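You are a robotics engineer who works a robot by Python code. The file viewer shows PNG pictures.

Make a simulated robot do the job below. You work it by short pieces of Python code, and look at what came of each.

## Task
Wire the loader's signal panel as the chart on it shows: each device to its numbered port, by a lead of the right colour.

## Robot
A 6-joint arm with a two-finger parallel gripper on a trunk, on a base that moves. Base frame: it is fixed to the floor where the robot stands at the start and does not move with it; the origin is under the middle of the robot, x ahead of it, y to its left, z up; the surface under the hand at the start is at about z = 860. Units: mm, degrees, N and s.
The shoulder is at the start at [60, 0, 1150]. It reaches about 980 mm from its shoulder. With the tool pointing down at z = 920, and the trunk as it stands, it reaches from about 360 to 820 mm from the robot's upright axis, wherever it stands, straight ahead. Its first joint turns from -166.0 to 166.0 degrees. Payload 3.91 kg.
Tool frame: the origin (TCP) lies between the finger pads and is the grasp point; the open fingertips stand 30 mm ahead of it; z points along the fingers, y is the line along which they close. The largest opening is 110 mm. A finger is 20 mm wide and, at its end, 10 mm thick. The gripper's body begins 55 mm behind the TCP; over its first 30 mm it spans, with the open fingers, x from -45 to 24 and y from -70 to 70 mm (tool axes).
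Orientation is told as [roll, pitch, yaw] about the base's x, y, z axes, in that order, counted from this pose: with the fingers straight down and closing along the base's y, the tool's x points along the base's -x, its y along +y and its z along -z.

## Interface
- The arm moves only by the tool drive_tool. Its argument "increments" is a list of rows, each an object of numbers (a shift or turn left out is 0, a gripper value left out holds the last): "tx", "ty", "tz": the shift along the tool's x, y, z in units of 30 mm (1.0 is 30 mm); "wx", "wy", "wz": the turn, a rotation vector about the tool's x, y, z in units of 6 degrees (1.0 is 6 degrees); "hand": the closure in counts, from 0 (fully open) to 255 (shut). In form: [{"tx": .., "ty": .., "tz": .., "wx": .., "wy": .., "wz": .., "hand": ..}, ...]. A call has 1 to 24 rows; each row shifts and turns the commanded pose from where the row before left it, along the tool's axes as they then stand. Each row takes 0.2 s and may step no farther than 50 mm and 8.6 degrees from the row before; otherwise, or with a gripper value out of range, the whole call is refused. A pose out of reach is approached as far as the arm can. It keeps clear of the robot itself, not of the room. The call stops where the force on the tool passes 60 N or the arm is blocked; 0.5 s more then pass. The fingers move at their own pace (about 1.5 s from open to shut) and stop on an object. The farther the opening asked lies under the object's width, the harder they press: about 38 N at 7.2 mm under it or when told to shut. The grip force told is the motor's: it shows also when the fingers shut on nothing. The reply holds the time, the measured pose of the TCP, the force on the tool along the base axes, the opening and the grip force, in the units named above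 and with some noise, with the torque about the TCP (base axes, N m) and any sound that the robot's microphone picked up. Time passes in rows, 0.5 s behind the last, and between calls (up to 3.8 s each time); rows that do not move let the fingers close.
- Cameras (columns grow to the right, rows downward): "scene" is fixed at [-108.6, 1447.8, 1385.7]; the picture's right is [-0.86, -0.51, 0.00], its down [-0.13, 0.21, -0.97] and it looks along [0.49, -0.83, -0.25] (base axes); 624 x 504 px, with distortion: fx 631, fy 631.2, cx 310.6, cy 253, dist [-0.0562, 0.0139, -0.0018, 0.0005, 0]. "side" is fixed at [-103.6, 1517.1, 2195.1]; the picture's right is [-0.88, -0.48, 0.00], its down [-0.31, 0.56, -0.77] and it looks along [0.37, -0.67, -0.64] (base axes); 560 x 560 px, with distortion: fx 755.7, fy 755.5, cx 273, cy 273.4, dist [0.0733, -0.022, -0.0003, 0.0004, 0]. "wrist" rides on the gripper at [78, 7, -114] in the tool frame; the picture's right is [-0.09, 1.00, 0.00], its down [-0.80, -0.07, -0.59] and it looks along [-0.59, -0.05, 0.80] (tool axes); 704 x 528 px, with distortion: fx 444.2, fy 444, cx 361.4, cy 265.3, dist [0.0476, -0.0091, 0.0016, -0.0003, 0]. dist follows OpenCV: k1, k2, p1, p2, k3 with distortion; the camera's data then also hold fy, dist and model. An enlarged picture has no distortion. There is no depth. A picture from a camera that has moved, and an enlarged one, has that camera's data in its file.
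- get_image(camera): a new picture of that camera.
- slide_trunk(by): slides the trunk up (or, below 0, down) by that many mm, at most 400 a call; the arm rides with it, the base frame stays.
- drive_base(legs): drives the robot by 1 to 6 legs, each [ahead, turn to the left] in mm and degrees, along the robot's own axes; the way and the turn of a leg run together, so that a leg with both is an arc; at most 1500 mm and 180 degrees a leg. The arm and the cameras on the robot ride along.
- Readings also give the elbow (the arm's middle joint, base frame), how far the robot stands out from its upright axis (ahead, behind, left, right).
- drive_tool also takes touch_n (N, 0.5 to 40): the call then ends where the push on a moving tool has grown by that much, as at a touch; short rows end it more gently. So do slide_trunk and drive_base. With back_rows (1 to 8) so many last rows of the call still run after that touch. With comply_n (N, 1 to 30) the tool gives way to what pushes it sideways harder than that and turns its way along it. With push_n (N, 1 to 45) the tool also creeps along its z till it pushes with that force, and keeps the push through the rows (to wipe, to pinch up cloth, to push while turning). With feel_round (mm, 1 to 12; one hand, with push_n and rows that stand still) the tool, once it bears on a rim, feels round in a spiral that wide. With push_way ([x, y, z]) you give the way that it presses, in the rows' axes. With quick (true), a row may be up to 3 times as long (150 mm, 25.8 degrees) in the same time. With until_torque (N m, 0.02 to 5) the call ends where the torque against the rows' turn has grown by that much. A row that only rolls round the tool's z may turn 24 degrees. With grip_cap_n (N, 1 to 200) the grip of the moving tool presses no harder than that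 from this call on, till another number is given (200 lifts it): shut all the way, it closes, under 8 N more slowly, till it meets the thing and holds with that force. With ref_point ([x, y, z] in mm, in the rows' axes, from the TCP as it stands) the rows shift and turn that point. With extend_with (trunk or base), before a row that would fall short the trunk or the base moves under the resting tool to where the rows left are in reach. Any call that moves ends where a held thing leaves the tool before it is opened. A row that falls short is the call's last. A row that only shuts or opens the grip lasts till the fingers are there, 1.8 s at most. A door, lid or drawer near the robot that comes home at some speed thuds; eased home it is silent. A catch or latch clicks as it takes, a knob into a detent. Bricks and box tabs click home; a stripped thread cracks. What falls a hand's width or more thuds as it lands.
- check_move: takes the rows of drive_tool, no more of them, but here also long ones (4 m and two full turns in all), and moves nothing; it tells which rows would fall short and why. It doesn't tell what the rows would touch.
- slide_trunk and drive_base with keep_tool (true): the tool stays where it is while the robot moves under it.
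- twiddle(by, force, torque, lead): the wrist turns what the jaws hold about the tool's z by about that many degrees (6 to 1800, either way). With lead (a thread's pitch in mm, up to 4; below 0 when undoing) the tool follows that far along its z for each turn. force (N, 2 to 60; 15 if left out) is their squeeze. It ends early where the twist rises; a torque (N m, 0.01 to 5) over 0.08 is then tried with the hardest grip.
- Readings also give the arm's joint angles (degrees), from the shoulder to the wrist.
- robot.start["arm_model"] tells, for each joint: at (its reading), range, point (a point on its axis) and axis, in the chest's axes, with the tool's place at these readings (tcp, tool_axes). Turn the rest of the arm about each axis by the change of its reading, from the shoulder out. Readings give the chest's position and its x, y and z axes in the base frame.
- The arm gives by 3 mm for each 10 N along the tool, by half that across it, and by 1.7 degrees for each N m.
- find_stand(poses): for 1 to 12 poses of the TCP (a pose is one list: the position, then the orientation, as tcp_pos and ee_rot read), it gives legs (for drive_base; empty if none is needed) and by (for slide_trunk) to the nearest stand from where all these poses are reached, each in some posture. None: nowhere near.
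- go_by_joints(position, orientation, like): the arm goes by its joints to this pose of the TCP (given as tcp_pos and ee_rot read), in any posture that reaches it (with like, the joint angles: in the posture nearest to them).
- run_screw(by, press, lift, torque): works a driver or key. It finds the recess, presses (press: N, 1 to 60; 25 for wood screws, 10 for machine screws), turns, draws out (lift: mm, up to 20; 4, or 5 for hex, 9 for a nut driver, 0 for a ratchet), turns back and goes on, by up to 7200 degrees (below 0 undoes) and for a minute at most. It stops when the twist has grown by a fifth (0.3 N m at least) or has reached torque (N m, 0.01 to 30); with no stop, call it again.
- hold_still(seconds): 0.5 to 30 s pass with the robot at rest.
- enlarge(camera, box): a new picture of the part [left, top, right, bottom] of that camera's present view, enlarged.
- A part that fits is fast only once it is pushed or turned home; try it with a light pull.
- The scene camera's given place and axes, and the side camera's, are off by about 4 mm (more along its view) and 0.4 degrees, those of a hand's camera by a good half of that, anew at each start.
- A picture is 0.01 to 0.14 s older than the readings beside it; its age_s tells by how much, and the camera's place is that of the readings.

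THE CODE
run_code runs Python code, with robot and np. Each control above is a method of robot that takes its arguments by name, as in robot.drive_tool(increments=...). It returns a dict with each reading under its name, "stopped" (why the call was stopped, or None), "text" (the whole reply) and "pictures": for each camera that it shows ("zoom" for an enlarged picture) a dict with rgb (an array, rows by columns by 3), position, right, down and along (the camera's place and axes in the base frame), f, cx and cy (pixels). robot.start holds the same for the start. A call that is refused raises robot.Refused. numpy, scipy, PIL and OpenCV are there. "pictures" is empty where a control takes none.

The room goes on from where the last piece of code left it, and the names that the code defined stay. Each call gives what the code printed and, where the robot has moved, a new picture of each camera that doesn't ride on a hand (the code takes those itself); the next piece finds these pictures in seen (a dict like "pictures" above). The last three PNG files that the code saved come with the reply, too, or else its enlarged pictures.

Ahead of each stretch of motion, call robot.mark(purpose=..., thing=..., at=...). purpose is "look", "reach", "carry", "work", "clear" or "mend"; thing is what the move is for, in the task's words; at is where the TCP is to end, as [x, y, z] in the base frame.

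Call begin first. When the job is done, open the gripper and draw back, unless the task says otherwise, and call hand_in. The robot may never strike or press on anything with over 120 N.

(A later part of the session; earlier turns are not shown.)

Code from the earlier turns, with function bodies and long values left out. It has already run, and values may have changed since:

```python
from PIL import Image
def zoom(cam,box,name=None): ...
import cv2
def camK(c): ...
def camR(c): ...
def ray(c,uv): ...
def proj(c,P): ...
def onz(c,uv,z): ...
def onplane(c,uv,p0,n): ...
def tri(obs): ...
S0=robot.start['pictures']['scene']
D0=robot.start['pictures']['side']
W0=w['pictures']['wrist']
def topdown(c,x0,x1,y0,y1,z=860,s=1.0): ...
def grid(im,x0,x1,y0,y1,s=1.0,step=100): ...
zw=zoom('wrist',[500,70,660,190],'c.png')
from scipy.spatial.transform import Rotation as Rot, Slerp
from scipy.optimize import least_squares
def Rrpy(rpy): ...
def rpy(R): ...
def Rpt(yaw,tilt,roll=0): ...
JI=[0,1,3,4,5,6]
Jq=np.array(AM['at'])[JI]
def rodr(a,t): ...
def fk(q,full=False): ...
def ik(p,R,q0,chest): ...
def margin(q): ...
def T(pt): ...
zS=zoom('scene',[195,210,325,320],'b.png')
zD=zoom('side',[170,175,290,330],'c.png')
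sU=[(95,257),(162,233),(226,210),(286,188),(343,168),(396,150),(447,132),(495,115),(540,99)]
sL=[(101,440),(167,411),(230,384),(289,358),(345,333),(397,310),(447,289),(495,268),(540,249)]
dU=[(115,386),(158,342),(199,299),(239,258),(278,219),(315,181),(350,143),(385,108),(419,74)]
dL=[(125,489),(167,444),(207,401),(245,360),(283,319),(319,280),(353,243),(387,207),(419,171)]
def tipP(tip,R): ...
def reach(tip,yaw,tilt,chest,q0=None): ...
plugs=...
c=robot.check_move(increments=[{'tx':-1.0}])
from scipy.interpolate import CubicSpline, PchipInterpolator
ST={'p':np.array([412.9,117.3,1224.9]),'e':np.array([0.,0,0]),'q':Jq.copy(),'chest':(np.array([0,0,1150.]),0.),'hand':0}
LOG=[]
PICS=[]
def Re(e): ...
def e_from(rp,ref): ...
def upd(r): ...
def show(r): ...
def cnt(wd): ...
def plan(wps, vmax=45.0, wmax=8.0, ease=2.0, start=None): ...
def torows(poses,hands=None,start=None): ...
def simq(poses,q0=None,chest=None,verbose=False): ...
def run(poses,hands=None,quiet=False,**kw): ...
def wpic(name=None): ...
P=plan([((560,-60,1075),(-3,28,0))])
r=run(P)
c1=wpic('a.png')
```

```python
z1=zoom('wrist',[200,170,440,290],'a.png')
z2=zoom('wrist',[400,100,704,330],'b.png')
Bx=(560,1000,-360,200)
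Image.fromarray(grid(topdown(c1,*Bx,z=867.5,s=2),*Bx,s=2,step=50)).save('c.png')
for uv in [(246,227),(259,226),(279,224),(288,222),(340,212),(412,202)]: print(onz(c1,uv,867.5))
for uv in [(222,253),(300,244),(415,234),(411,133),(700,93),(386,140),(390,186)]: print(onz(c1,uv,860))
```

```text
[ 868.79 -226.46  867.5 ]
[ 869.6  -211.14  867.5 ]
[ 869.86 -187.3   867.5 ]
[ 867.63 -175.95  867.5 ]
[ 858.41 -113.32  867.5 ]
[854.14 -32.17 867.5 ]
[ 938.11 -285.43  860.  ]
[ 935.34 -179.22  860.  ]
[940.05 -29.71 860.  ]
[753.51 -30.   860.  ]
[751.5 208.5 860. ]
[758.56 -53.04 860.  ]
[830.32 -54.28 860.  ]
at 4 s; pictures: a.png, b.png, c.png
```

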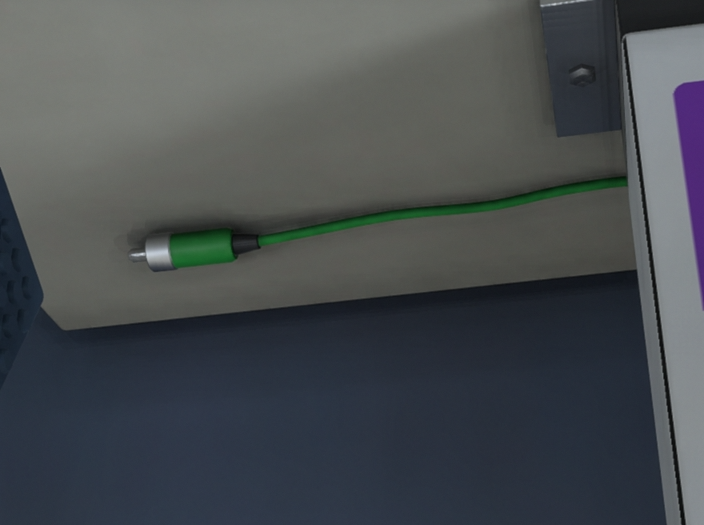

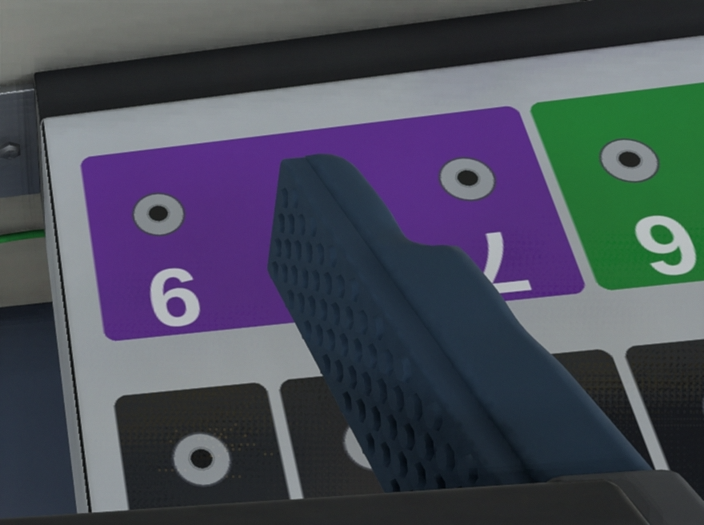

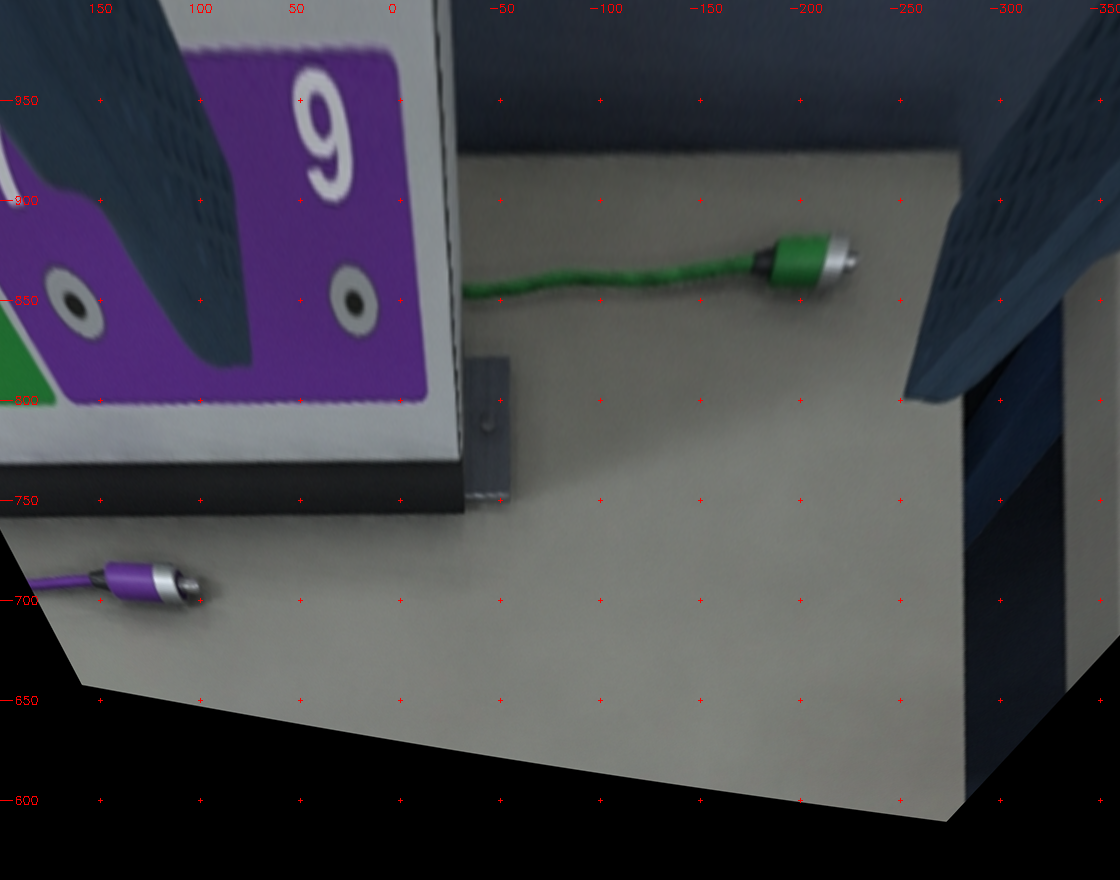

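```python
S1=seen['scene'];D1=seen['side']
def edge_v(c,col,r0,r1):
    g=c['rgb'][r0:r1,col-1:col+2].astype(float).mean(1);g=g[:,0]-g[:,2]
    d=np.abs(np.diff(g));i=d.argmax();ww=d[max(0,i-1):i+2];return (col,r0+0.5+np.sum(ww*np.arange(max(0,i-1),i+2))/ww.sum())
def lineplane(c,pts):
    n=np.cross(ray(c,pts[0])[1],ray(c,pts[1])[1]);n/=np.linalg.norm(n);return n,n@c['position']
a=[edge_v(S1,10,222,245),edge_v(S1,170,195,212)];b=[edge_v(D1,10,240,275),edge_v(D1,300,15,50)]
print(a,b)
n1,d1=lineplane(S1,a);n2,d2=lineplane(D1,b)
for y in (-200,300,700): print(y,np.linalg.solve([n1,n2,[0,1,0]],[d1,d2,y]))
for n,a,b in [('panel top front left',(201,244),(172,271)),('panel top rear left',(169,238),(142,260)),('panel top front right',(316,209),(274,171)),('chart top left',(200,144),(166,188)),('chart top right',(305,135),(262,107)),('chest fl top',(503,368),(440,362)),('easel top',(384,165),(345,44)),('easel front foot',(405,260),(356,178)),('easel rear foot',(349,256),(304,172))]:
    print(n,*tri([(S1,a),(D1,b)]))
z1=zoom('scene',[470,220,624,440],'a.png');z2=zoom('side',[360,260,560,560],'b.png');z3=zoom('scene',[340,50,600,270],'c.png')
```

```text
[(10, np.float64(231.63533834586465)), (170, np.float64(199.5873786407767))] [(10, np.float64(258.44871794871796)), (300, np.float64(32.515151515151516))]
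-200 [1082.62 -200.   1096.81]
300 [1074.35  300.   1102.3 ]
700 [1067.74  700.   1106.69]
panel top front left [ 749.13  452.09 1072.01] [2.3, 2.3]
panel top rear left [ 830.94  458.66 1076.9 ] [4.2, 4.2]
panel top front right [ 752.83  -41.94 1068.14] [4.7, 4.7]
chart top left [ 764.93  422.02 1278.35] [3.2, 3.2]
chart top right [ 770.63  -11.76 1271.16] [3.9, 3.9]
chest fl top [162.27 180.4  816.03] [4.9, 4.9]
easel top [ 899.92 -823.02 1104.38] [5.4, 5.4]
easel front foot [ 662.13 -457.37  837.93] [5.4, 5.4]
easel rear foot [ 832.4  -398.22  842.38] [3.0, 3.0]
at 4 s; pictures: a.png, b.png, c.png
```

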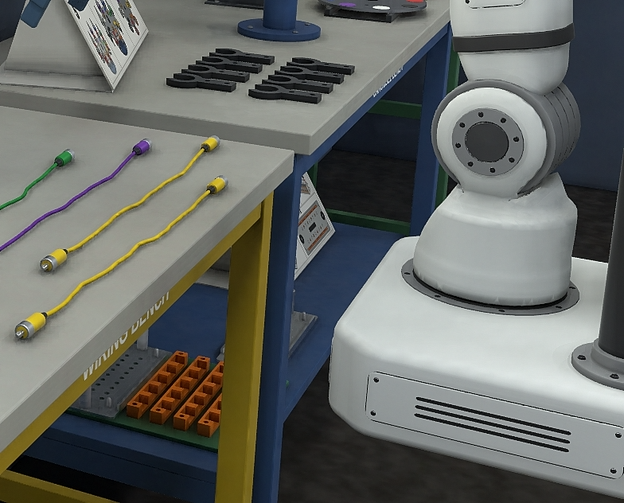

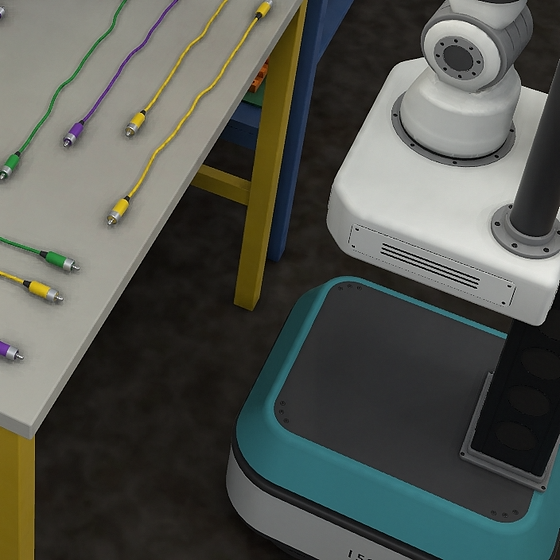

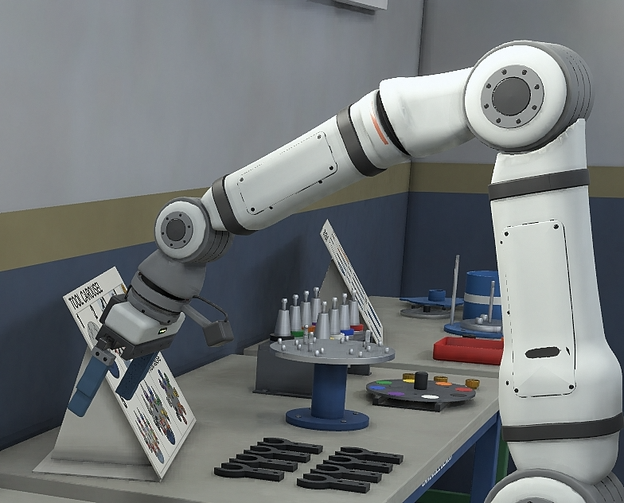

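```python
for uv in [(234,306),(252,311),(259,301)]: print('leg foot',onz(z2,uv,0))
for uv in [(233,470),(240,410),(300,300),(345,277),(260,540)]: print('base',onz(z2,uv,250),onz(z2,uv,200))
Bx=(-400,500,-450,450)
Image.fromarray(grid(topdown(D1,*Bx,z=280,s=0.8),*Bx,s=0.8)).save('a.png')
Image.fromarray(grid(topdown(D1,*Bx,z=835,s=0.8),*Bx,s=0.8)).save('b.png')
for uv in [(474,306),(461,330),(468,420)]: print(onplane(S1,uv,[340,0,0],np.array([1.,0,0])))
```

```text
leg foot [ 381.3 -229.1    0. ]
leg foot [ 346.16 -234.48    0.  ]
leg foot [ 343.28 -263.9     0.  ]
base [206.06 268.26 250.  ] [214.02 236.15 200.  ]
base [237.74 161.11 250.  ] [246.51 126.26 200.  ]
base [231.12 -97.11 250.  ] [ 239.73 -138.61  200.  ]
base [ 179.7 -183.4  250. ] [ 186.99 -227.12  200.  ]
base [126.13 358.69 250.  ] [132.04 328.91 200.  ]
[ 340.   -187.    813.86]
[340.   -78.77 780.15]
[ 340.   -213.09  451.93]
at 4 s; pictures: a.png, b.png
```

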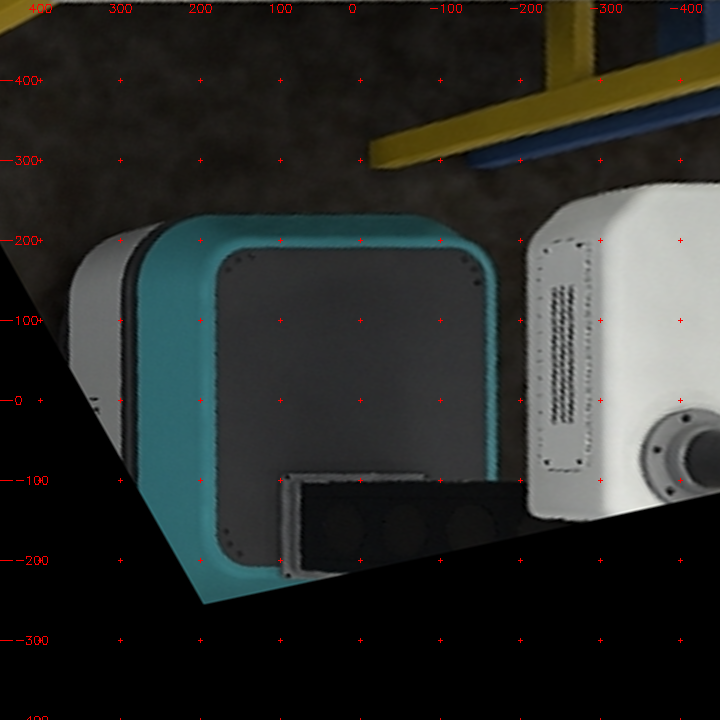

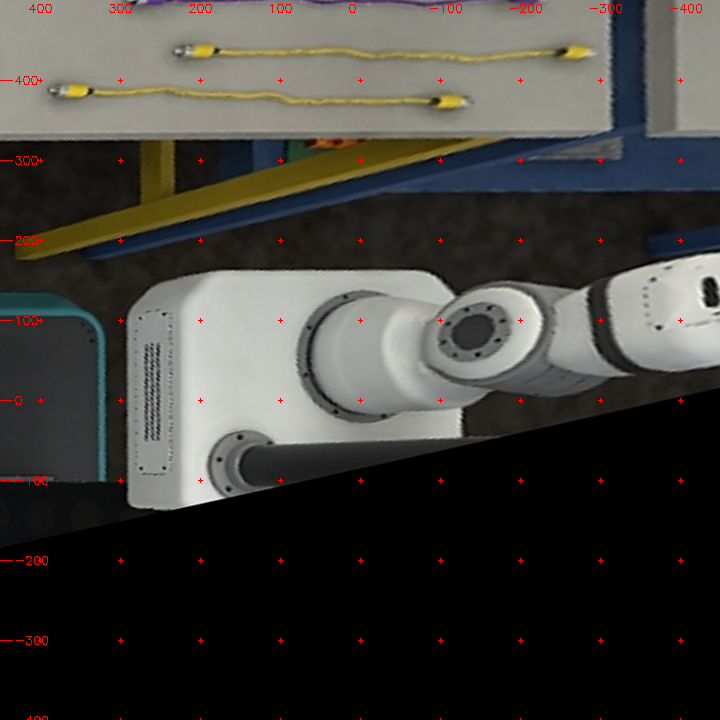

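```python
for c,p,rp in [(W0,robot.start['tcp_pos'],robot.start['ee_rot']),(c1,c1['meas'][0],c1['meas'][1]),(c1,c1['cmd'][0],rpy(Re(c1['cmd'][1])))]:
    R=Rrpy(rp);print(R.T@(c['position']-p),(R.T@camR(c).T).T.ravel()*100)
BOX={'panel':([743,-30,860],[836,456,1080]),'chart':([762,-5,1080],[778,430,1287]),'easel':([650,-850,860],[880,-390,1115]),'wall':([1065,-2000,0],[1200,2000,3000]),'table':([322,-285,800],[926,722,860])}
def boxd(P,b):
    lo,hi=np.array(b[0]),np.array(b[1]);d=np.maximum(lo-P,P-hi)
    return np.linalg.norm(np.maximum(d,0),axis=1)+np.minimum(d.max(1),0)
def boxpts(xs,ys,zs): return [(x,y,z,0) for x in xs for y in ys for z in zs]
HAND=np.array(boxpts([-24,0,24],[-60,-30,0,30,60],[-55,-75,-97])+boxpts([-45],[-25,0,25],[-55,-85])+[(0,0,-114,39),(0,0,-135,39),(0,0,-160,30),(0,0,-205,46),(84,7,-119,22),(55,5,-118,8)],float)
def clear(poses,q0=None,chest=None):
    info,Q=simq(poses,q0,chest);cp,ch=chest or ST['chest'];Rc=Rot.from_euler('z',ch,degrees=True).as_matrix();out={}
    for i,((p,e),q) in enumerate(zip(poses,Q)):
        R=Re(e);Ph=p+HAND[:,:3]@R.T;rh=HAND[:,3]
        _,_,pts,_=fk(q,True);pts=pts@Rc.T+cp
        s=np.linspace(0,1,9)[:,None]
        Pa=np.vstack([pts[2]+(pts[4]-pts[2])*s,pts[1]+(pts[2]-pts[1])*s]);ra=np.r_[np.linspace(62,40,9),np.full(9,70)]
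        for k,b in BOX.items():
            for nm,PP,rr in (('hand',Ph,rh),('arm',Pa,ra)):
                d=(boxd(PP,b)-rr).min();key=nm+'-'+k
                if d<60 and (key not in out or d<out[key][0]): out[key]=(round(float(d)),i)
    info['clear']=out
    return info
TILT=25.
def gpose(c,yaw,tilt=TILT,up=0.,back=0.,tab=860.):
    # TCP pose that puts the pads on a plug whose grip point is c (x,y), lowest finger corner 1.2 mm over the bench
    e=np.array([yaw,tilt,0.]);R=Re(e);d=np.array([np.cos(np.radians(yaw)),np.sin(np.radians(yaw)),0])
    tip=np.array([c[0],c[1],tab+1.2+10*np.sin(np.radians(abs(tilt)))])+2.0*d
    return tip-(30+back)*R[:,2]+np.array([0,0,up]),e
ch=(ST['chest'][0]+[75,0,0],0.)
st=(ST['p']+[75,0,0],ST['e'])
for tl in (20,25):
    g=gpose((869,-200),-88,tl);pre=gpose((869,-200),-88,tl,up=55)
    P=plan([((760,-170,1020),(-55,tl,0)),pre,g],start=st)
    print(clear(P,chest=ch))
```

```text
[  76.8     6.1  -113.85] [ -8.75  99.62  -0.22 -80.23  -7.18 -59.26 -59.05  -5.01  80.55]
[  77.76    6.8  -114.7 ] [ -8.73  99.62  -0.22 -80.14  -7.16 -59.39 -59.17  -5.01  80.46]
[  77.34    5.7  -115.19] [ -8.74  99.62  -0.55 -80.24  -7.36 -59.22 -59.03  -4.73  80.58]
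{'n': 15, 'err': np.float64(0.0), 'margin': 33, 'j6min': 34, 'dq': 13, 'qend': array([  9.,  63.,  43., -21.,  71.,  85.]), 'clear': {'hand-panel': (15, 9), 'hand-chart': (40, 9), 'arm-chart': (51, 12), 'arm-panel': (28, 14)}}
{'n': 15, 'err': np.float64(0.0), 'margin': 33, 'j6min': 34, 'dq': 13, 'qend': array([  8.,  62.,  45., -26.,  70.,  89.]), 'clear': {'hand-panel': (7, 9), 'hand-chart': (33, 9), 'arm-chart': (37, 14), 'arm-panel': (13, 14)}}
at 4 s; pictures: none, as the robot has not moved
```

```python
from scipy import ndimage as ndi
PAN=np.array([744.,211.,923.,0.,52.7,92.])  # x,y of column 5, z of lower row, yaw, pitch, row gap
def port(row,k,pan=None):
    a=PAN if pan is None else pan;s=(5-k)*a[4];t=np.radians(a[3])
    return np.array([a[0]-s*np.sin(t),a[1]+s*np.cos(t),a[2]+(a[5] if row=='u' else 0)])
def zoom_at(cam,c,P,half_mm):
    u=proj(c,P)[0];d=(np.array(P)-c['position'])@c['along'];H,W=c['rgb'].shape[:2]
    if d<20 or not(0<u[0]<W and 0<u[1]<H):return None
    h=max(half_mm*c['f']/d,H/12);hw=h*W/H
    x0=int(np.clip(u[0]-hw,0,max(0,W-2*hw)));y0=int(np.clip(u[1]-h,0,max(0,H-2*h)))
    return zoom(cam,[x0,y0,int(min(W,x0+2*hw)),int(min(H,y0+2*h))])
def rect_face(z,P,half=16,s=10):
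    # picture of the panel's face round P, seen square on: columns run to -y, rows to -z
    g=(np.arange(2*half*s)+0.5)/s-half;A,Bv=np.meshgrid(g,g)
    Q=np.stack([np.full(A.size,P[0]),P[1]-A.ravel(),P[2]-Bv.ravel()],1)
    u=proj(z,Q).astype(np.float32).reshape(A.shape+(2,))
    return cv2.remap(z['rgb'],u[...,0],u[...,1],cv2.INTER_LINEAR),g
def find_port(z,P,dbg=None):
    im,g=rect_face(z,P);v=im.min(2).astype(np.float32)
    gg=(np.arange(161)-80)/10.;rr=np.hypot(*np.meshgrid(gg,gg))
    tp=np.where(rr<3.0,0,1).astype(np.float32);mask=(rr<7.2).astype(np.float32)
    m=cv2.matchTemplate(v,tp,cv2.TM_CCOEFF_NORMED,mask=mask);m=np.nan_to_num(m,nan=0,posinf=0,neginf=0)
    i,j=np.unravel_index(m.argmax(),m.shape);sc=m[i,j]
    sub=v[i:i+161,j:j+161];hi=np.median(sub[(rr>4.2)&(rr<6.5)]);lo=np.median(sub[rr<2])
    if sc<0.85 or hi-lo<35:return None
    wt=np.clip((hi-sub)/(hi-lo)*2-0.5,0,1)*(rr<4.5);cy,cx=ndi.center_of_mass(wt)
    Q=np.array([P[0],P[1]-np.interp(j+cx,np.arange(len(g)),g),P[2]-np.interp(i+cy,np.arange(len(g)),g)])
    if dbg is not None:dbg.append(im)
    return Q,sc,np.sqrt(wt.sum()/np.pi)/10
OBS=[]
def observe(c,skip=(),dbg=None,pr=True):
    idx=[i for i,cc in enumerate(PICS) if cc is c][0];out={}
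    for row in 'lu':
        for k in range(1,10):
            if (row,k) in skip:continue
            P=port(row,k);z=zoom_at('wrist',c,P,18)
            if z is None:continue
            f=find_port(z,P,dbg)
            if f is None:continue
            d=camR(c)@(f[0]-c['position']);OBS.append((idx,row,k,d[:2]/d[2]));out[(row,k)]=f[0]
            if pr:print(row,k,f[0]-P,round(float(f[1]),2),round(f[2],2))
    return out
dbg=[];observe(c1,dbg=dbg)
if dbg:Image.fromarray(np.hstack(dbg)).save('a.png')
ch=(np.array([91.,7,1002]),10.)
for k,(t,y) in list(plugs.items())+[('G3',((869,-200,868),-88)),('P3Ls',((737,590,868),72))]: print(k,*reach(t,y,24,ch))
```

```text
G1L [-23.94  26.59 113.64  39.47  33.29 -91.26] 0.0 33
G1R [ 10.97  19.57 125.98 -39.41  39.72 117.97] 0.0 21
P1L [ -16.83   17.3   129.79   46.69   29.92 -103.61] 0.0 17
P1R [ 26.13  15.13 133.37 -45.72  33.08 113.11] 0.0 14
Y1L [ -12.19    8.69  143.37   52.17   28.48 -114.48] 0.0 4
Y1R [ 39.63  10.67 140.4  -53.04  26.26 108.11] 0.0 7
Y2L [-39.79  14.09 135.05  52.42  19.35 -88.46] 0.0 12
Y2R [ 10.98  -1.03 156.25 -47.19  33.67 130.88] 0.0 -9
G2n [ -43.32   39.18   90.22   20.77   66.92 -137.64] 0.0 34
Y3n [ -46.4    44.47   80.03   21.05   70.61 -133.3 ] 0.0 39
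P2n [ -50.7    57.72   53.89   21.03   81.29 -124.89] 0.0 34
P3L [-29.1   68.41  32.29  20.37  65.06 -57.23] 0.0 30
P3R [ -9.88  39.88  88.89 -25.58  62.35 124.13] 0.0 48
p1 [-30.32  38.49  79.79 -21.81  45.1   53.58] 0.0 67
p9 [ 11.5   19.89 111.39   1.45  24.74  -2.68] 0.0 36
u1 [-30.32  34.73  73.47 -18.84  54.55  48.99] 0.0 60
G3 [ 19.67  59.78  49.77 -25.54  67.47  87.65] 0.0 48
P3Ls [-30.83  62.34  44.6   15.24  53.19 -38.19] 0.0 43
at 4 s; pictures: 042_zoom.png, 043_zoom.png, 044_zoom.png
```

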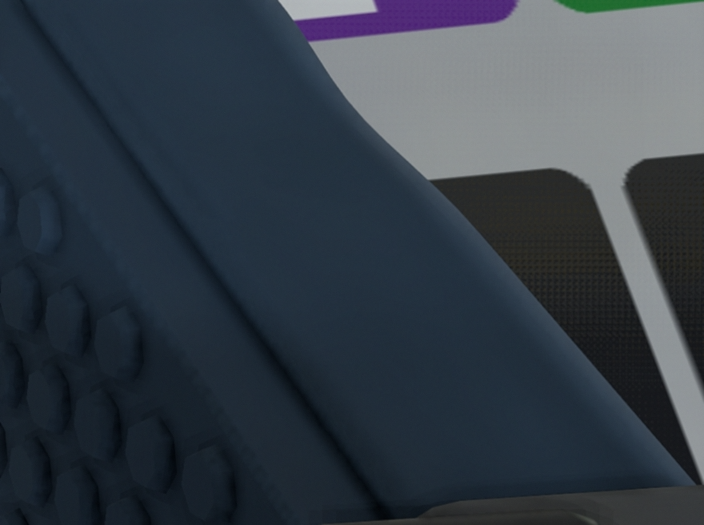

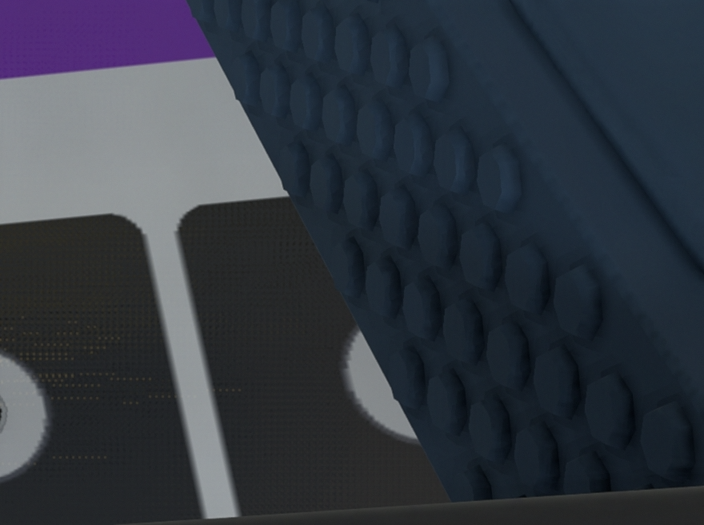

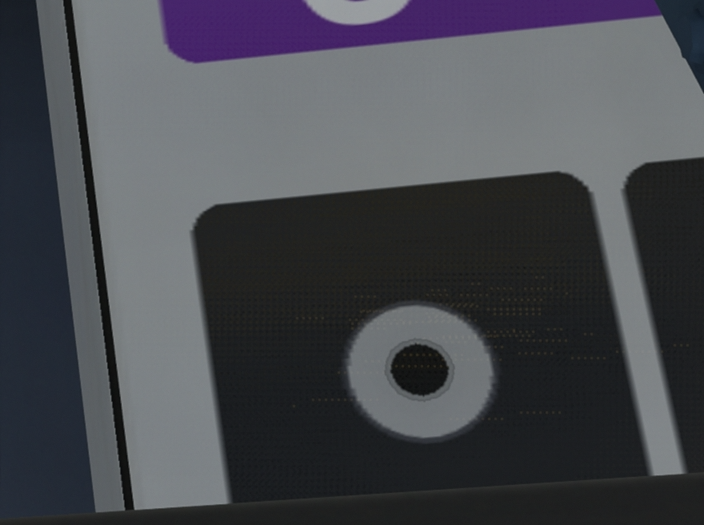

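```python
for uv in [(463,194),(601,177),(675,169),(483,301)]:
    print([onplane(c1,uv,[x,0,0],np.array([1.,0,0])) for x in (744,752)])
```

```text
[array([744.  ,   4.62, 937.53]), array([752.  ,   5.99, 932.22])]
[array([744.  , 109.35, 936.25]), array([752.  , 113.46, 930.91])]
[array([744.  , 161.6 , 936.69]), array([752.  , 167.08, 931.36])]
[array([ 744.  ,    5.46, 1029.43]), array([ 752.  ,    6.85, 1026.53])]
at 4 s; pictures: none, as the robot has not moved
```

```python
PAN=np.array([745.,214.5,936.,0.,52.5,92.5])
dbg=[];observe(c1,dbg=dbg)
robot.mark(purpose='reach',thing='purple lead',at=[651,46,1075])
r=robot.drive_base(legs=[[90,10]]);ST['p']=np.array(r['tcp_pos'],float);ST['e']=e_from(r['ee_rot'],ST['e']);upd(r);show(r);print(r['text'])
c2=wpic('a.png');observe(c2,dbg=dbg)
if dbg:Image.fromarray(np.hstack(dbg[:5])).save('b.png')
R=Rrpy(r['ee_rot']);print(R.T@(c2['position']-r['tcp_pos']),(R.T@camR(c2).T).T.ravel()*100)
```

```text
l 6 [ 0.    0.75 -0.24] 0.89 3.34
l 7 [0.   0.67 0.06] 0.89 3.33
l 9 [0.   0.84 0.65] 0.9 3.31
u 9 [0.   0.87 0.59] 0.9 3.31
t 6.1 stop None | tcp [651.9, 33.1, 1075.0] err [0. 0. 0.] rot err [0. 0. 0.] F [1.1, 0.1, 0.0] w 110.0 gf 0.0 q [8.0, 3.9, 0.0, 114.4, 4.5, 34.1, -8.1] chest [87.8, -0.2, 1001.4]
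t: 6.1
tcp_pos: [651.9, 33.1, 1075.0]
ee_rot: [0.2, -27.9, 6.4]
ft_force: [1.1, 0.1, 0.0]
wrist_torque: [-0.01, -0.02, 0.05]
width: 110.0
gripper_force: 0.0
joint angles: [8.0, 3.9, 0.0, 114.4, 4.5, 34.1, -8.1]
elbow: [211.2, 12.2, 1397.5]
trunk travel left (down, up): [-426.0, 184.0]
robot x, y, heading: [88.4, -0.3, 9.2]
stands out: [586.0, 260.0, 263.0, 263.0]
chest position: [87.8, -0.2, 1001.4]
chest axes: [[0.9867, 0.1625, -0.0002], [-0.1625, 0.9867, 0.0], [0.0002, 0.0001, 1.0]]
l 5 [ 0.   -1.67 -0.42] 0.9 3.31
l 6 [ 0.   -1.44 -0.07] 0.9 3.31
l 7 [ 0.   -1.05  0.3 ] 0.9 3.3
l 8 [ 0.   -0.54  0.76] 0.9 3.29
l 9 [0.   0.21 1.06] 0.91 3.29
u 5 [ 0.   -1.51 -0.84] 0.89 3.33
u 7 [ 0.   -0.97 -0.31] 0.91 3.28
u 8 [ 0.   -0.43 -0.08] 0.9 3.29
u 9 [0.   0.3  0.16] 0.9 3.29
[  78.38    5.86 -113.22] [ -8.85  99.61   0.02 -80.06  -7.1  -59.49 -59.26  -5.28  80.38]
at 6 s; pictures: scene, side, a.png, b.png
```

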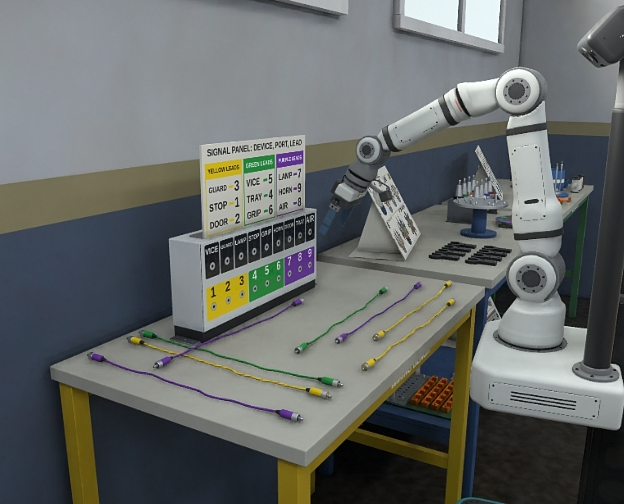

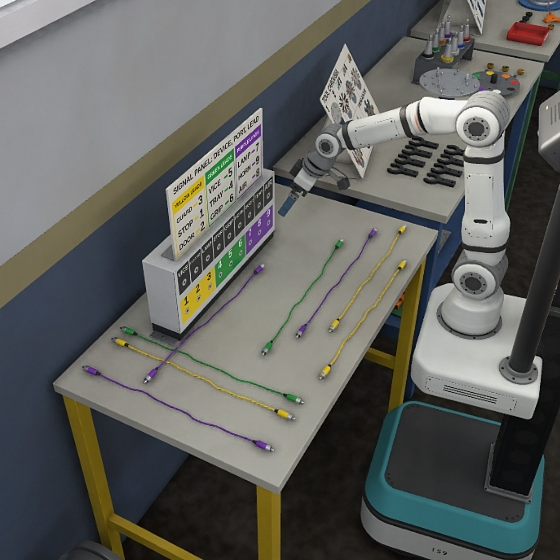

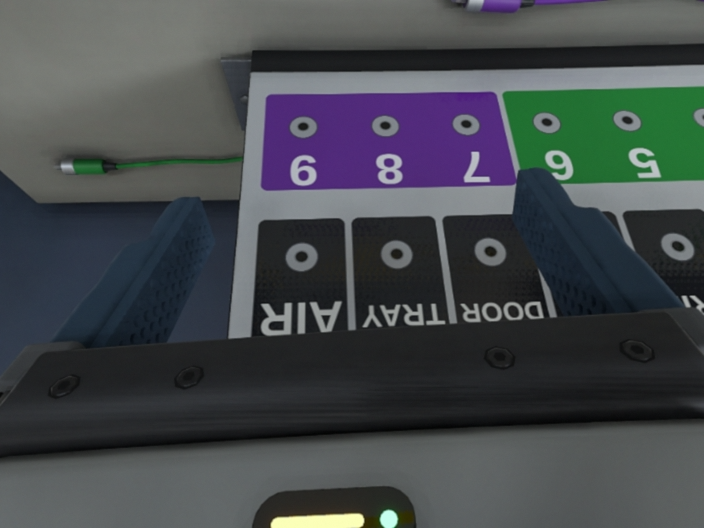

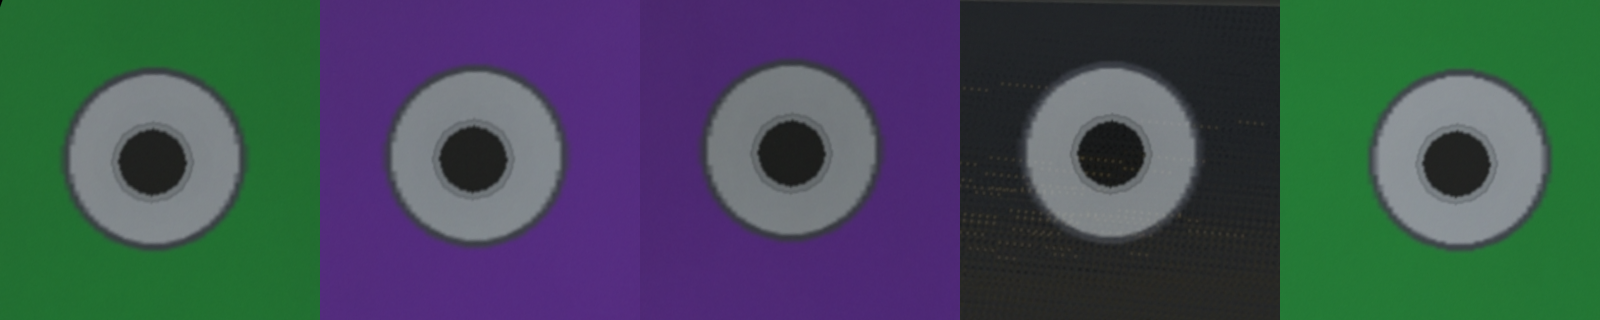

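```python
MNT=np.zeros(6)   # correction of the wrist camera in its own axes: mm, deg
def corr(c,m):
    R=camR(c);c2=dict(c);c2['position']=np.array(c['position'])+R.T@m[:3]
    R2=Rot.from_rotvec(np.radians(m[3:])).as_matrix().T@R
    c2['right'],c2['down'],c2['along']=R2;return c2
def bundle(pr=True,sp=0.35,sr=0.07):
    global PAN,MNT
    ids=sorted(set(o[0] for o in OBS))
    def res(v):
        pan=v[:6];m=v[6:12];out=[m[:3]/1.5,m[3:]/0.2,[pan[3]/1.0]]
        for n,i in enumerate(ids):
            d=v[12+6*n:18+6*n];out+=[d[:3]/sp,d[3:]/sr];c=corr(PICS[i],m+d);R=camR(c)
            for o in OBS:
                if o[0]!=i:continue
                q=R@(port(o[1],o[2],pan)-c['position']);out.append((q[:2]/q[2]-o[3])*q[2]/0.12)
        return np.concatenate(out)
    s=least_squares(res,np.r_[PAN,MNT,np.zeros(6*len(ids))],loss='soft_l1',f_scale=2.)
    PAN=s.x[:6].copy();MNT=s.x[6:12].copy();sd=np.sqrt(np.diag(np.linalg.inv(s.jac.T@s.jac)))
    if pr:print('PAN',PAN,'sd',sd[:6],'\nMNT',MNT,'sd',sd[6:12],'cost',round(s.cost,1),'n',len(OBS))
    return {i:s.x[12+6*n:18+6*n] for n,i in enumerate(ids)}
print(bundle())
Wc=corr(W0,MNT)
pw={'P1L':(529,108),'G1L':(612,143),'P1R':(101,149),'Y1L':(478,46),'P3R':(392,280),'Y2R':(143,4)}
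for k,uv in pw.items():print(k,onz(Wc,uv,867.5))
print('G3',onz(corr(c2,MNT),(89,166.5),867.5),onz(corr(c1,MNT),(269.5,225),867.5))
zA=zoom('side',[70,310,320,470],'a.png');zB=zoom('side',[240,210,430,400],'b.png')
```

```text
PAN [748.76 215.87 933.15   0.24  52.8   93.51] sd [2.55 2.03 2.12 0.22 0.33 0.6 ] 
MNT [ 0.5   0.25  0.55  0.05 -0.17  0.1 ] sd [1.51 1.5  1.52 0.11 0.18 0.1 ] cost 5.0 n 13
{0: array([-0.21, -0.26,  0.36,  0.03, -0.1 , -0.  ]), 1: array([ 0.24,  0.27, -0.32, -0.02,  0.07,  0.01])}
P1L [495.28 282.97 867.5 ]
G1L [541.92 376.11 867.5 ]
P1R [ 498.79 -175.44  867.5 ]
Y1L [431.63 226.67 867.5 ]
P3R [709.36 130.89 867.5 ]
Y2R [370.86 -77.63 867.5 ]
G3 [ 868.98 -200.12  867.5 ] [ 868.88 -199.29  867.5 ]
at 6 s; pictures: a.png, b.png
```

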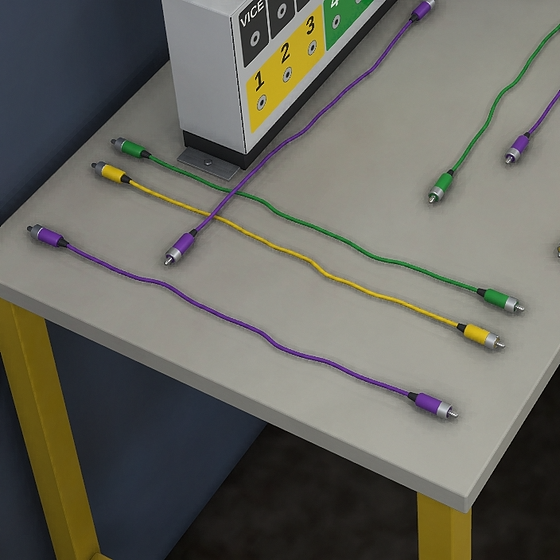

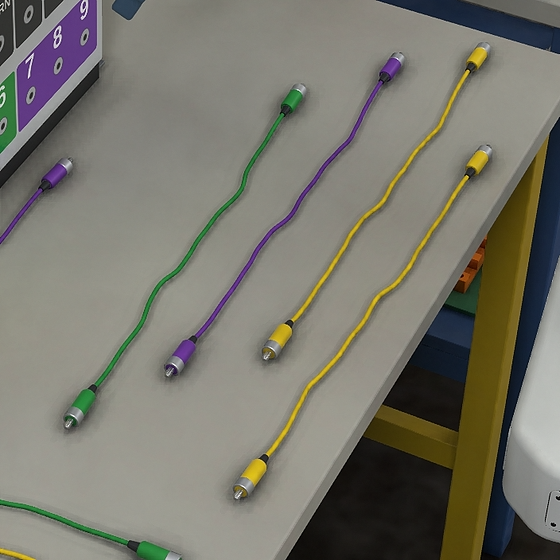

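```python
def go(wps,hand=None,hand_at=0,check=True,vmax=45.,wmax=8.,ease=2.,blend=0.5,minclear=8,**kw):
    P=plan(wps,vmax,wmax,ease)
    if check:
        info=clear(P);print(info)
        bad=[k for k,v in info['clear'].items() if v[0]<minclear]
        assert info['err']<1 and info['margin']>=2 and info['dq']<30 and not bad,('unsafe',bad)
    H=None
    if hand is not None: H=[None]*len(P);H[min(hand_at,len(P)-1)]=cnt(hand)
    r=run(P,H,**kw)
    if not r['stopped'] and blend:
        ST['p']+=blend*(np.array(r['tcp_pos'])-ST['p']);ST['e']+=blend*(e_from(r['ee_rot'],ST['e'])-ST['e'])
    return r
pre=gpose((495,283),91,up=50);g=gpose((495,283),91)
robot.mark(purpose='reach',thing='plug of the purple lead for port 9',at=list(map(float,g[0])))
r=go([((540,200,1010),(60,25,0)),pre],hand=32)
c3=wpic('a.png')
R=Rrpy(r['ee_rot']);print(R.T@(c3['position']-r['tcp_pos']),(R.T@camR(c3).T).T.ravel()*100)
z3=zoom_at('wrist',c3,(495,283,867.5),28);Image.fromarray(z3['rgb']).save('b.png')
```

```text
{'n': 13, 'err': np.float64(0.0), 'margin': 20, 'j6min': 34, 'dq': 8, 'qend': array([-18.,  12., 127.,  40.,  36., -96.]), 'clear': {}}
t 9.1 stop None | tcp [493.6, 270.4, 942.0] err [-1.59 -1.92 -0.62] rot err [ 0.2 -0.1 -0.3] F [-0.2, -0.1, 0.1] w 32.2 gf 0.0 q [-17.3, 11.8, 0.0, 127.6, 40.0, 36.0, -96.4] chest [87.5, -0.1, 1001.4]
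    {"joints allow a turn about the tool's z of": [270.0, -70.0]}
[  76.59    6.97 -114.75] [ -8.89  99.6    0.06 -80.08  -7.11 -59.47 -59.23  -5.33  80.39]
at 9 s; pictures: scene, side, a.png, b.png
```

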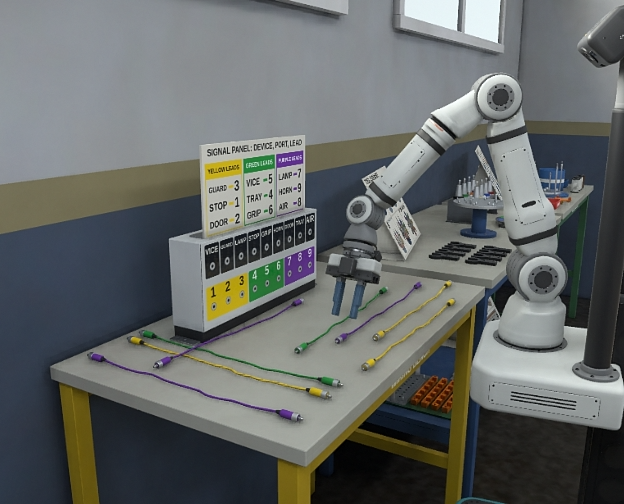

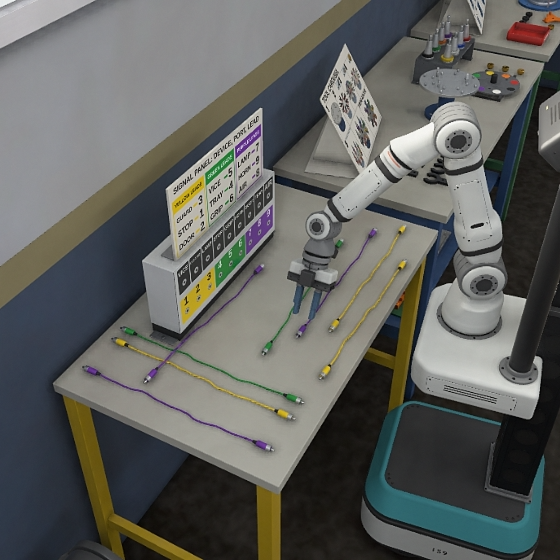

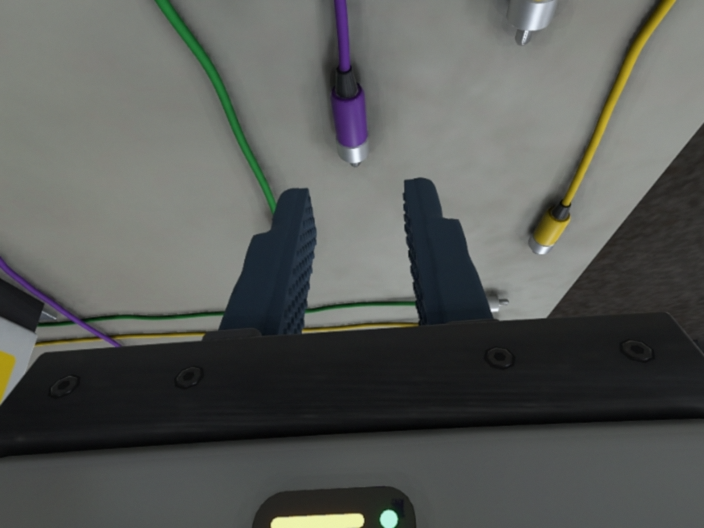

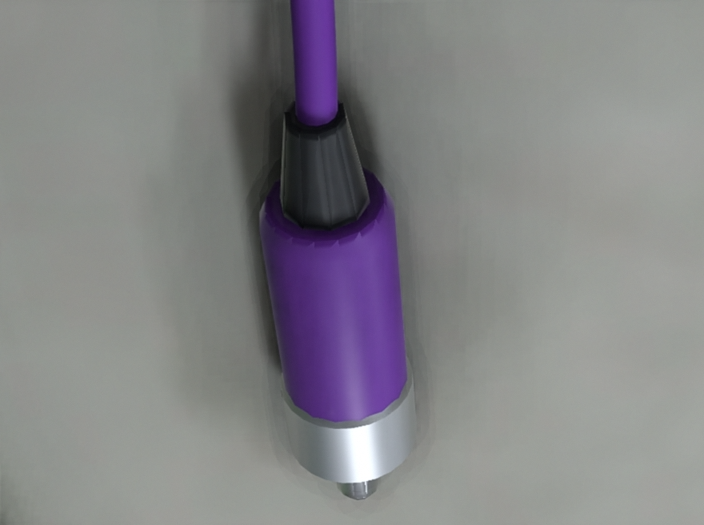

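```python
DIM=dict(rb=7.2,Lb=26.,Lr=10.,rr=7.7,Lp=10.,rp=2.3,Lc=10.)
ANG=np.linspace(0,2*np.pi,48,endpoint=False)
def circ(c,d,s,r):
    a=np.cross(d,[0.02,0.03,1.]);a/=np.linalg.norm(a);b=np.cross(d,a)
    return c+s*d+r*(np.cos(ANG)[:,None]*a+np.sin(ANG)[:,None]*b)
def dirv(yaw,pit): 
    y,p=np.radians([yaw,pit]);return np.array([np.cos(y)*np.cos(p),np.sin(y)*np.cos(p),np.sin(p)])
def pj(z,P):
    Q=(P-z['position'])@camR(z).T;return np.c_[z['f']*Q[:,0]/Q[:,2]+z['cx'],z['f']*Q[:,1]/Q[:,2]+z['cy']]
def barrel_pts(c,d,D=None):
    D=D or DIM;h=D['Lb']/2
    return np.vstack([circ(c,d,-h,D['rb']-0.9),circ(c,d,-h+0.9,D['rb']),circ(c,d,h,D['rb'])])
def colmask(rgb,col):
    f=cv2.GaussianBlur(rgb.astype(np.float32),(0,0),1.2)+4;R,G,Bc=f[...,0],f[...,1],f[...,2];S=f.sum(2)
    if col=='P':v=((R+Bc)/2-G)/S;m=(v>0.085)&(R>G*1.15)
    elif col=='G':v=(G-(R+Bc)/2)/S;m=(v>0.12)&(G>Bc*1.2)
    else:v=((R+G)/2-Bc)/S;m=(v>0.17)&(R>G*0.95)
    return m
DIRS=np.c_[np.cos(ANG),np.sin(ANG)]
def draw_plug(z,c,d,im=None):
    im=z['rgb'].copy() if im is None else im;D=DIM;h=D['Lb']/2
    for s,r in [(-h-D['Lc'],3.0),(-h,D['rb']-0.9),(-h+0.9,D['rb']),(h,D['rr']),(h+D['Lr'],D['rr']),(h+D['Lr']+D['Lp']-1,D['rp'])]:
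        for u in pj(z,circ(c,d,s,r)):cv2.circle(im,(int(round(u[0])),int(round(u[1]))),1,(255,0,0),-1)
    return im
def barrel_hull(z,col,c):
    m=colmask(z['rgb'],col);sc=z['f']/((c-z['position'])@z['along'])
    lab,n=ndi.label(m);core=ndi.distance_transform_edt(m)>3.2*sc
    u=pj(z,c[None])[0];ii,jj=np.nonzero(core);k=np.argmin(np.hypot(jj-u[0],ii-u[1]))
    l2,_=ndi.label(core);core=l2==l2[ii[k],jj[k]]
    m=(lab==lab[ii[k],jj[k]])&(ndi.distance_transform_edt(~core)<11.5*sc)
    ii,jj=np.nonzero(m);return np.c_[jj,ii].astype(float),sc,m
def fit_plug(z,col,c0,yaw0,pit0=0.,free='xyh',pr=True):
    c0=np.array(c0,float);pts,sc,m=barrel_hull(z,col,c0);sup=(pts@DIRS.T).max(0)+0.3
    base=dict(x=c0[0],y=c0[1],z=c0[2],h=yaw0,p=pit0,r=DIM['rb'],L=DIM['Lb'])
    def unp(v):
        b=dict(base);b.update(zip(free,v));return b
    def res(v):
        b=unp(v);P=barrel_pts(np.array([b['x'],b['y'],b['z']]),dirv(b['h'],b['p']),dict(DIM,rb=b['r'],Lb=b['L']))
        return ((pj(z,P)@DIRS.T).max(0)-sup)/sc
    s=least_squares(res,[base[k] for k in free],diff_step=1e-5,x_scale=1.);s=least_squares(res,s.x,loss='cauchy',f_scale=0.15,diff_step=1e-5)
    b=unp(s.x);b['rms']=float(np.sqrt(np.mean(s.fun**2)));b['med']=float(np.median(np.abs(s.fun)))
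    b['c']=np.array([b['x'],b['y'],b['z']]);b['d']=dirv(b['h'],b['p'])
    if pr:print({k:round(float(v),2) for k,v in b.items() if k not in 'cd'})
    return b
z3c=corr(z3,MNT);zwc=corr(zw,MNT)
b=fit_plug(z3c,'P',(495,283,867.6),91,free='xyhrL')
b2=fit_plug(zwc,'P',(495,283,867.6),91,free='xyhrL')
b3=fit_plug(zwc,'G',(542,376,867.6),91,free='xyhrL')
DIM['rb']=b['r'];DIM['Lb']=b['L']
Image.fromarray(draw_plug(z3c,b['c'],b['d'])).save('a.png');Image.fromarray(draw_plug(zwc,b2['c'],b2['d'])).save('b.png')
```

```text
{'x': 497.12, 'y': 287.25, 'z': 867.6, 'h': 90.29, 'p': 0.0, 'r': 6.76, 'L': 24.03, 'rms': 0.25, 'med': 0.08}
{'x': 495.74, 'y': 282.08, 'z': 867.6, 'h': 89.97, 'p': 0.0, 'r': 6.68, 'L': 23.67, 'rms': 0.19, 'med': 0.07}
{'x': 541.89, 'y': 375.13, 'z': 867.6, 'h': 91.79, 'p': 0.0, 'r': 6.75, 'L': 23.44, 'rms': 0.23, 'med': 0.08}
at 9 s; pictures: a.png, b.png
```

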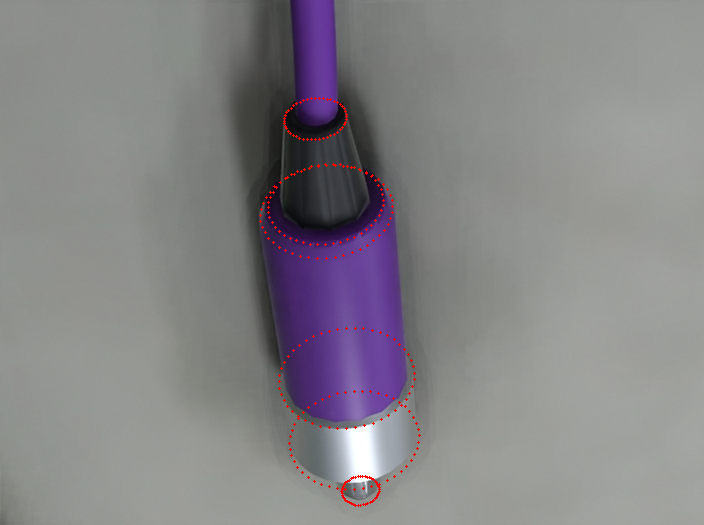

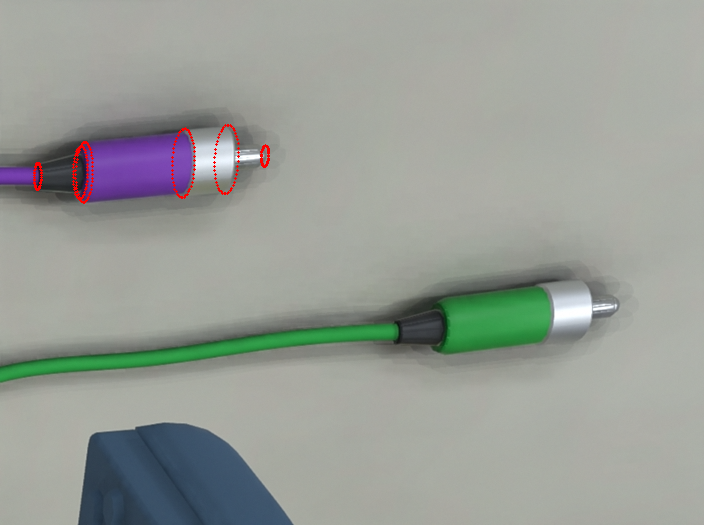

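```python
def mount_samples():
    out=[]
    for c in [dict(W0,meas=(np.array(robot.start['tcp_pos']),np.array(robot.start['ee_rot'])))]+PICS:
        R=Rrpy(c['meas'][1]);out.append((R.T@(c['position']-c['meas'][0]),R.T@camR(c).T))
    return np.mean([o[0] for o in out],0),Rot.from_matrix([o[1] for o in out]).mean().as_matrix()
CT,CR=mount_samples();CT=np.array([77.6,6.6,-114.1]);print(CT,CR.T)
def intool(z):
    z2=dict(z);z2['position']=CT.copy();z2['right'],z2['down'],z2['along']=CR.T;return z2
zf=zoom('wrist',[255,160,465,300])
zt=corr(intool(zf),np.zeros(6));im=zf['rgb'].copy();wd=32.2
for sg in (-1,1):
    for a,b_ in [((10,0,30),(-10,0,30)),((10,0,30),(10,0,-20)),((-10,0,30),(-10,0,-20)),((10,10,30),(10,10,0)),((10,0,30),(10,10,30))]:
        P=np.linspace(a,b_,12);P[:,1]=sg*(P[:,1]+wd/2)
        for u in pj(zt,P):cv2.circle(im,(int(round(u[0])),int(round(u[1]))),1,(255,0,0),-1)
Image.fromarray(np.clip(im.astype(float)*1.5,0,255).astype(np.uint8)).save('a.png')
zs1=zoom('side',[280,270,350,345],'b.png');zs2=zoom('scene',[300,270,400,360],'c.png')
```

```text
[  77.6    6.6 -114.1] [[-0.09  1.   -0.  ]
 [-0.8  -0.07 -0.59]
 [-0.59 -0.05  0.8 ]]
at 9 s; pictures: a.png, b.png, c.png
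```

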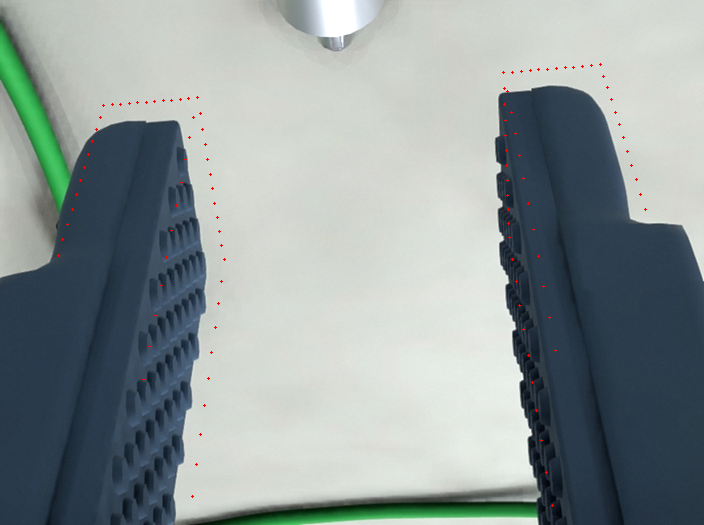

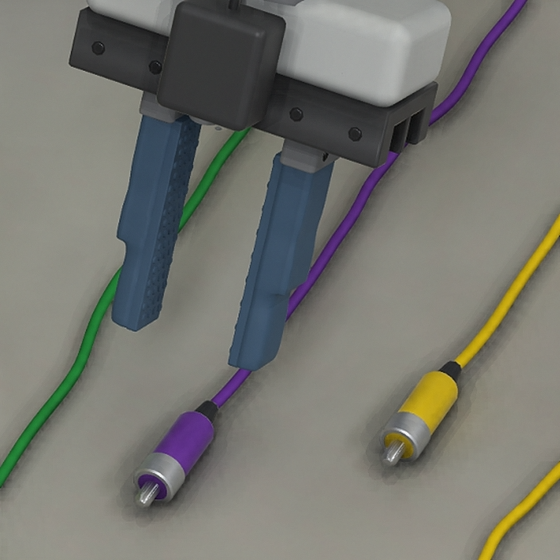

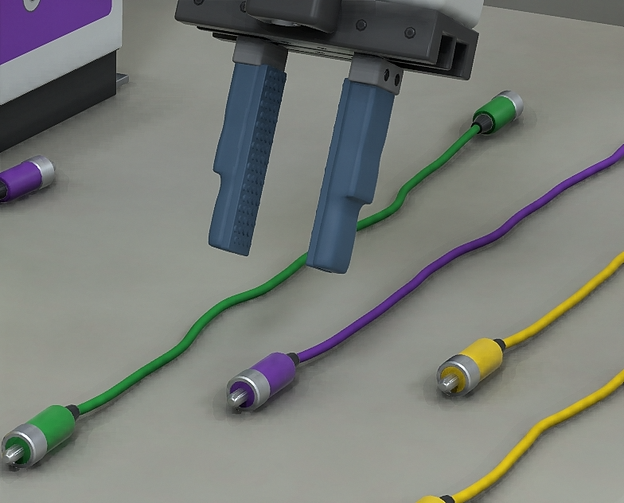

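```python
zl=zoom('wrist',[30,330,230,430]);zr=zoom('wrist',[470,300,670,400])
Image.fromarray(np.clip(np.vstack([zl['rgb'],zr['rgb']]).astype(float)*2.5,0,255).astype(np.uint8)).save('a.png')
print(zl['rgb'].shape)
a=cv2.resize(c2['rgb'][180:260,160:230],None,fx=8,fy=8,interpolation=cv2.INTER_CUBIC);b_=cv2.resize(c2['rgb'][155:235,495:565],None,fx=8,fy=8,interpolation=cv2.INTER_CUBIC)
Image.fromarray(np.clip(np.hstack([a,b_]).astype(float)*1.6,0,255).astype(np.uint8)).save('b.png')
```

```text
(525, 704, 3)
at 9 s; pictures: a.png, b.png
```

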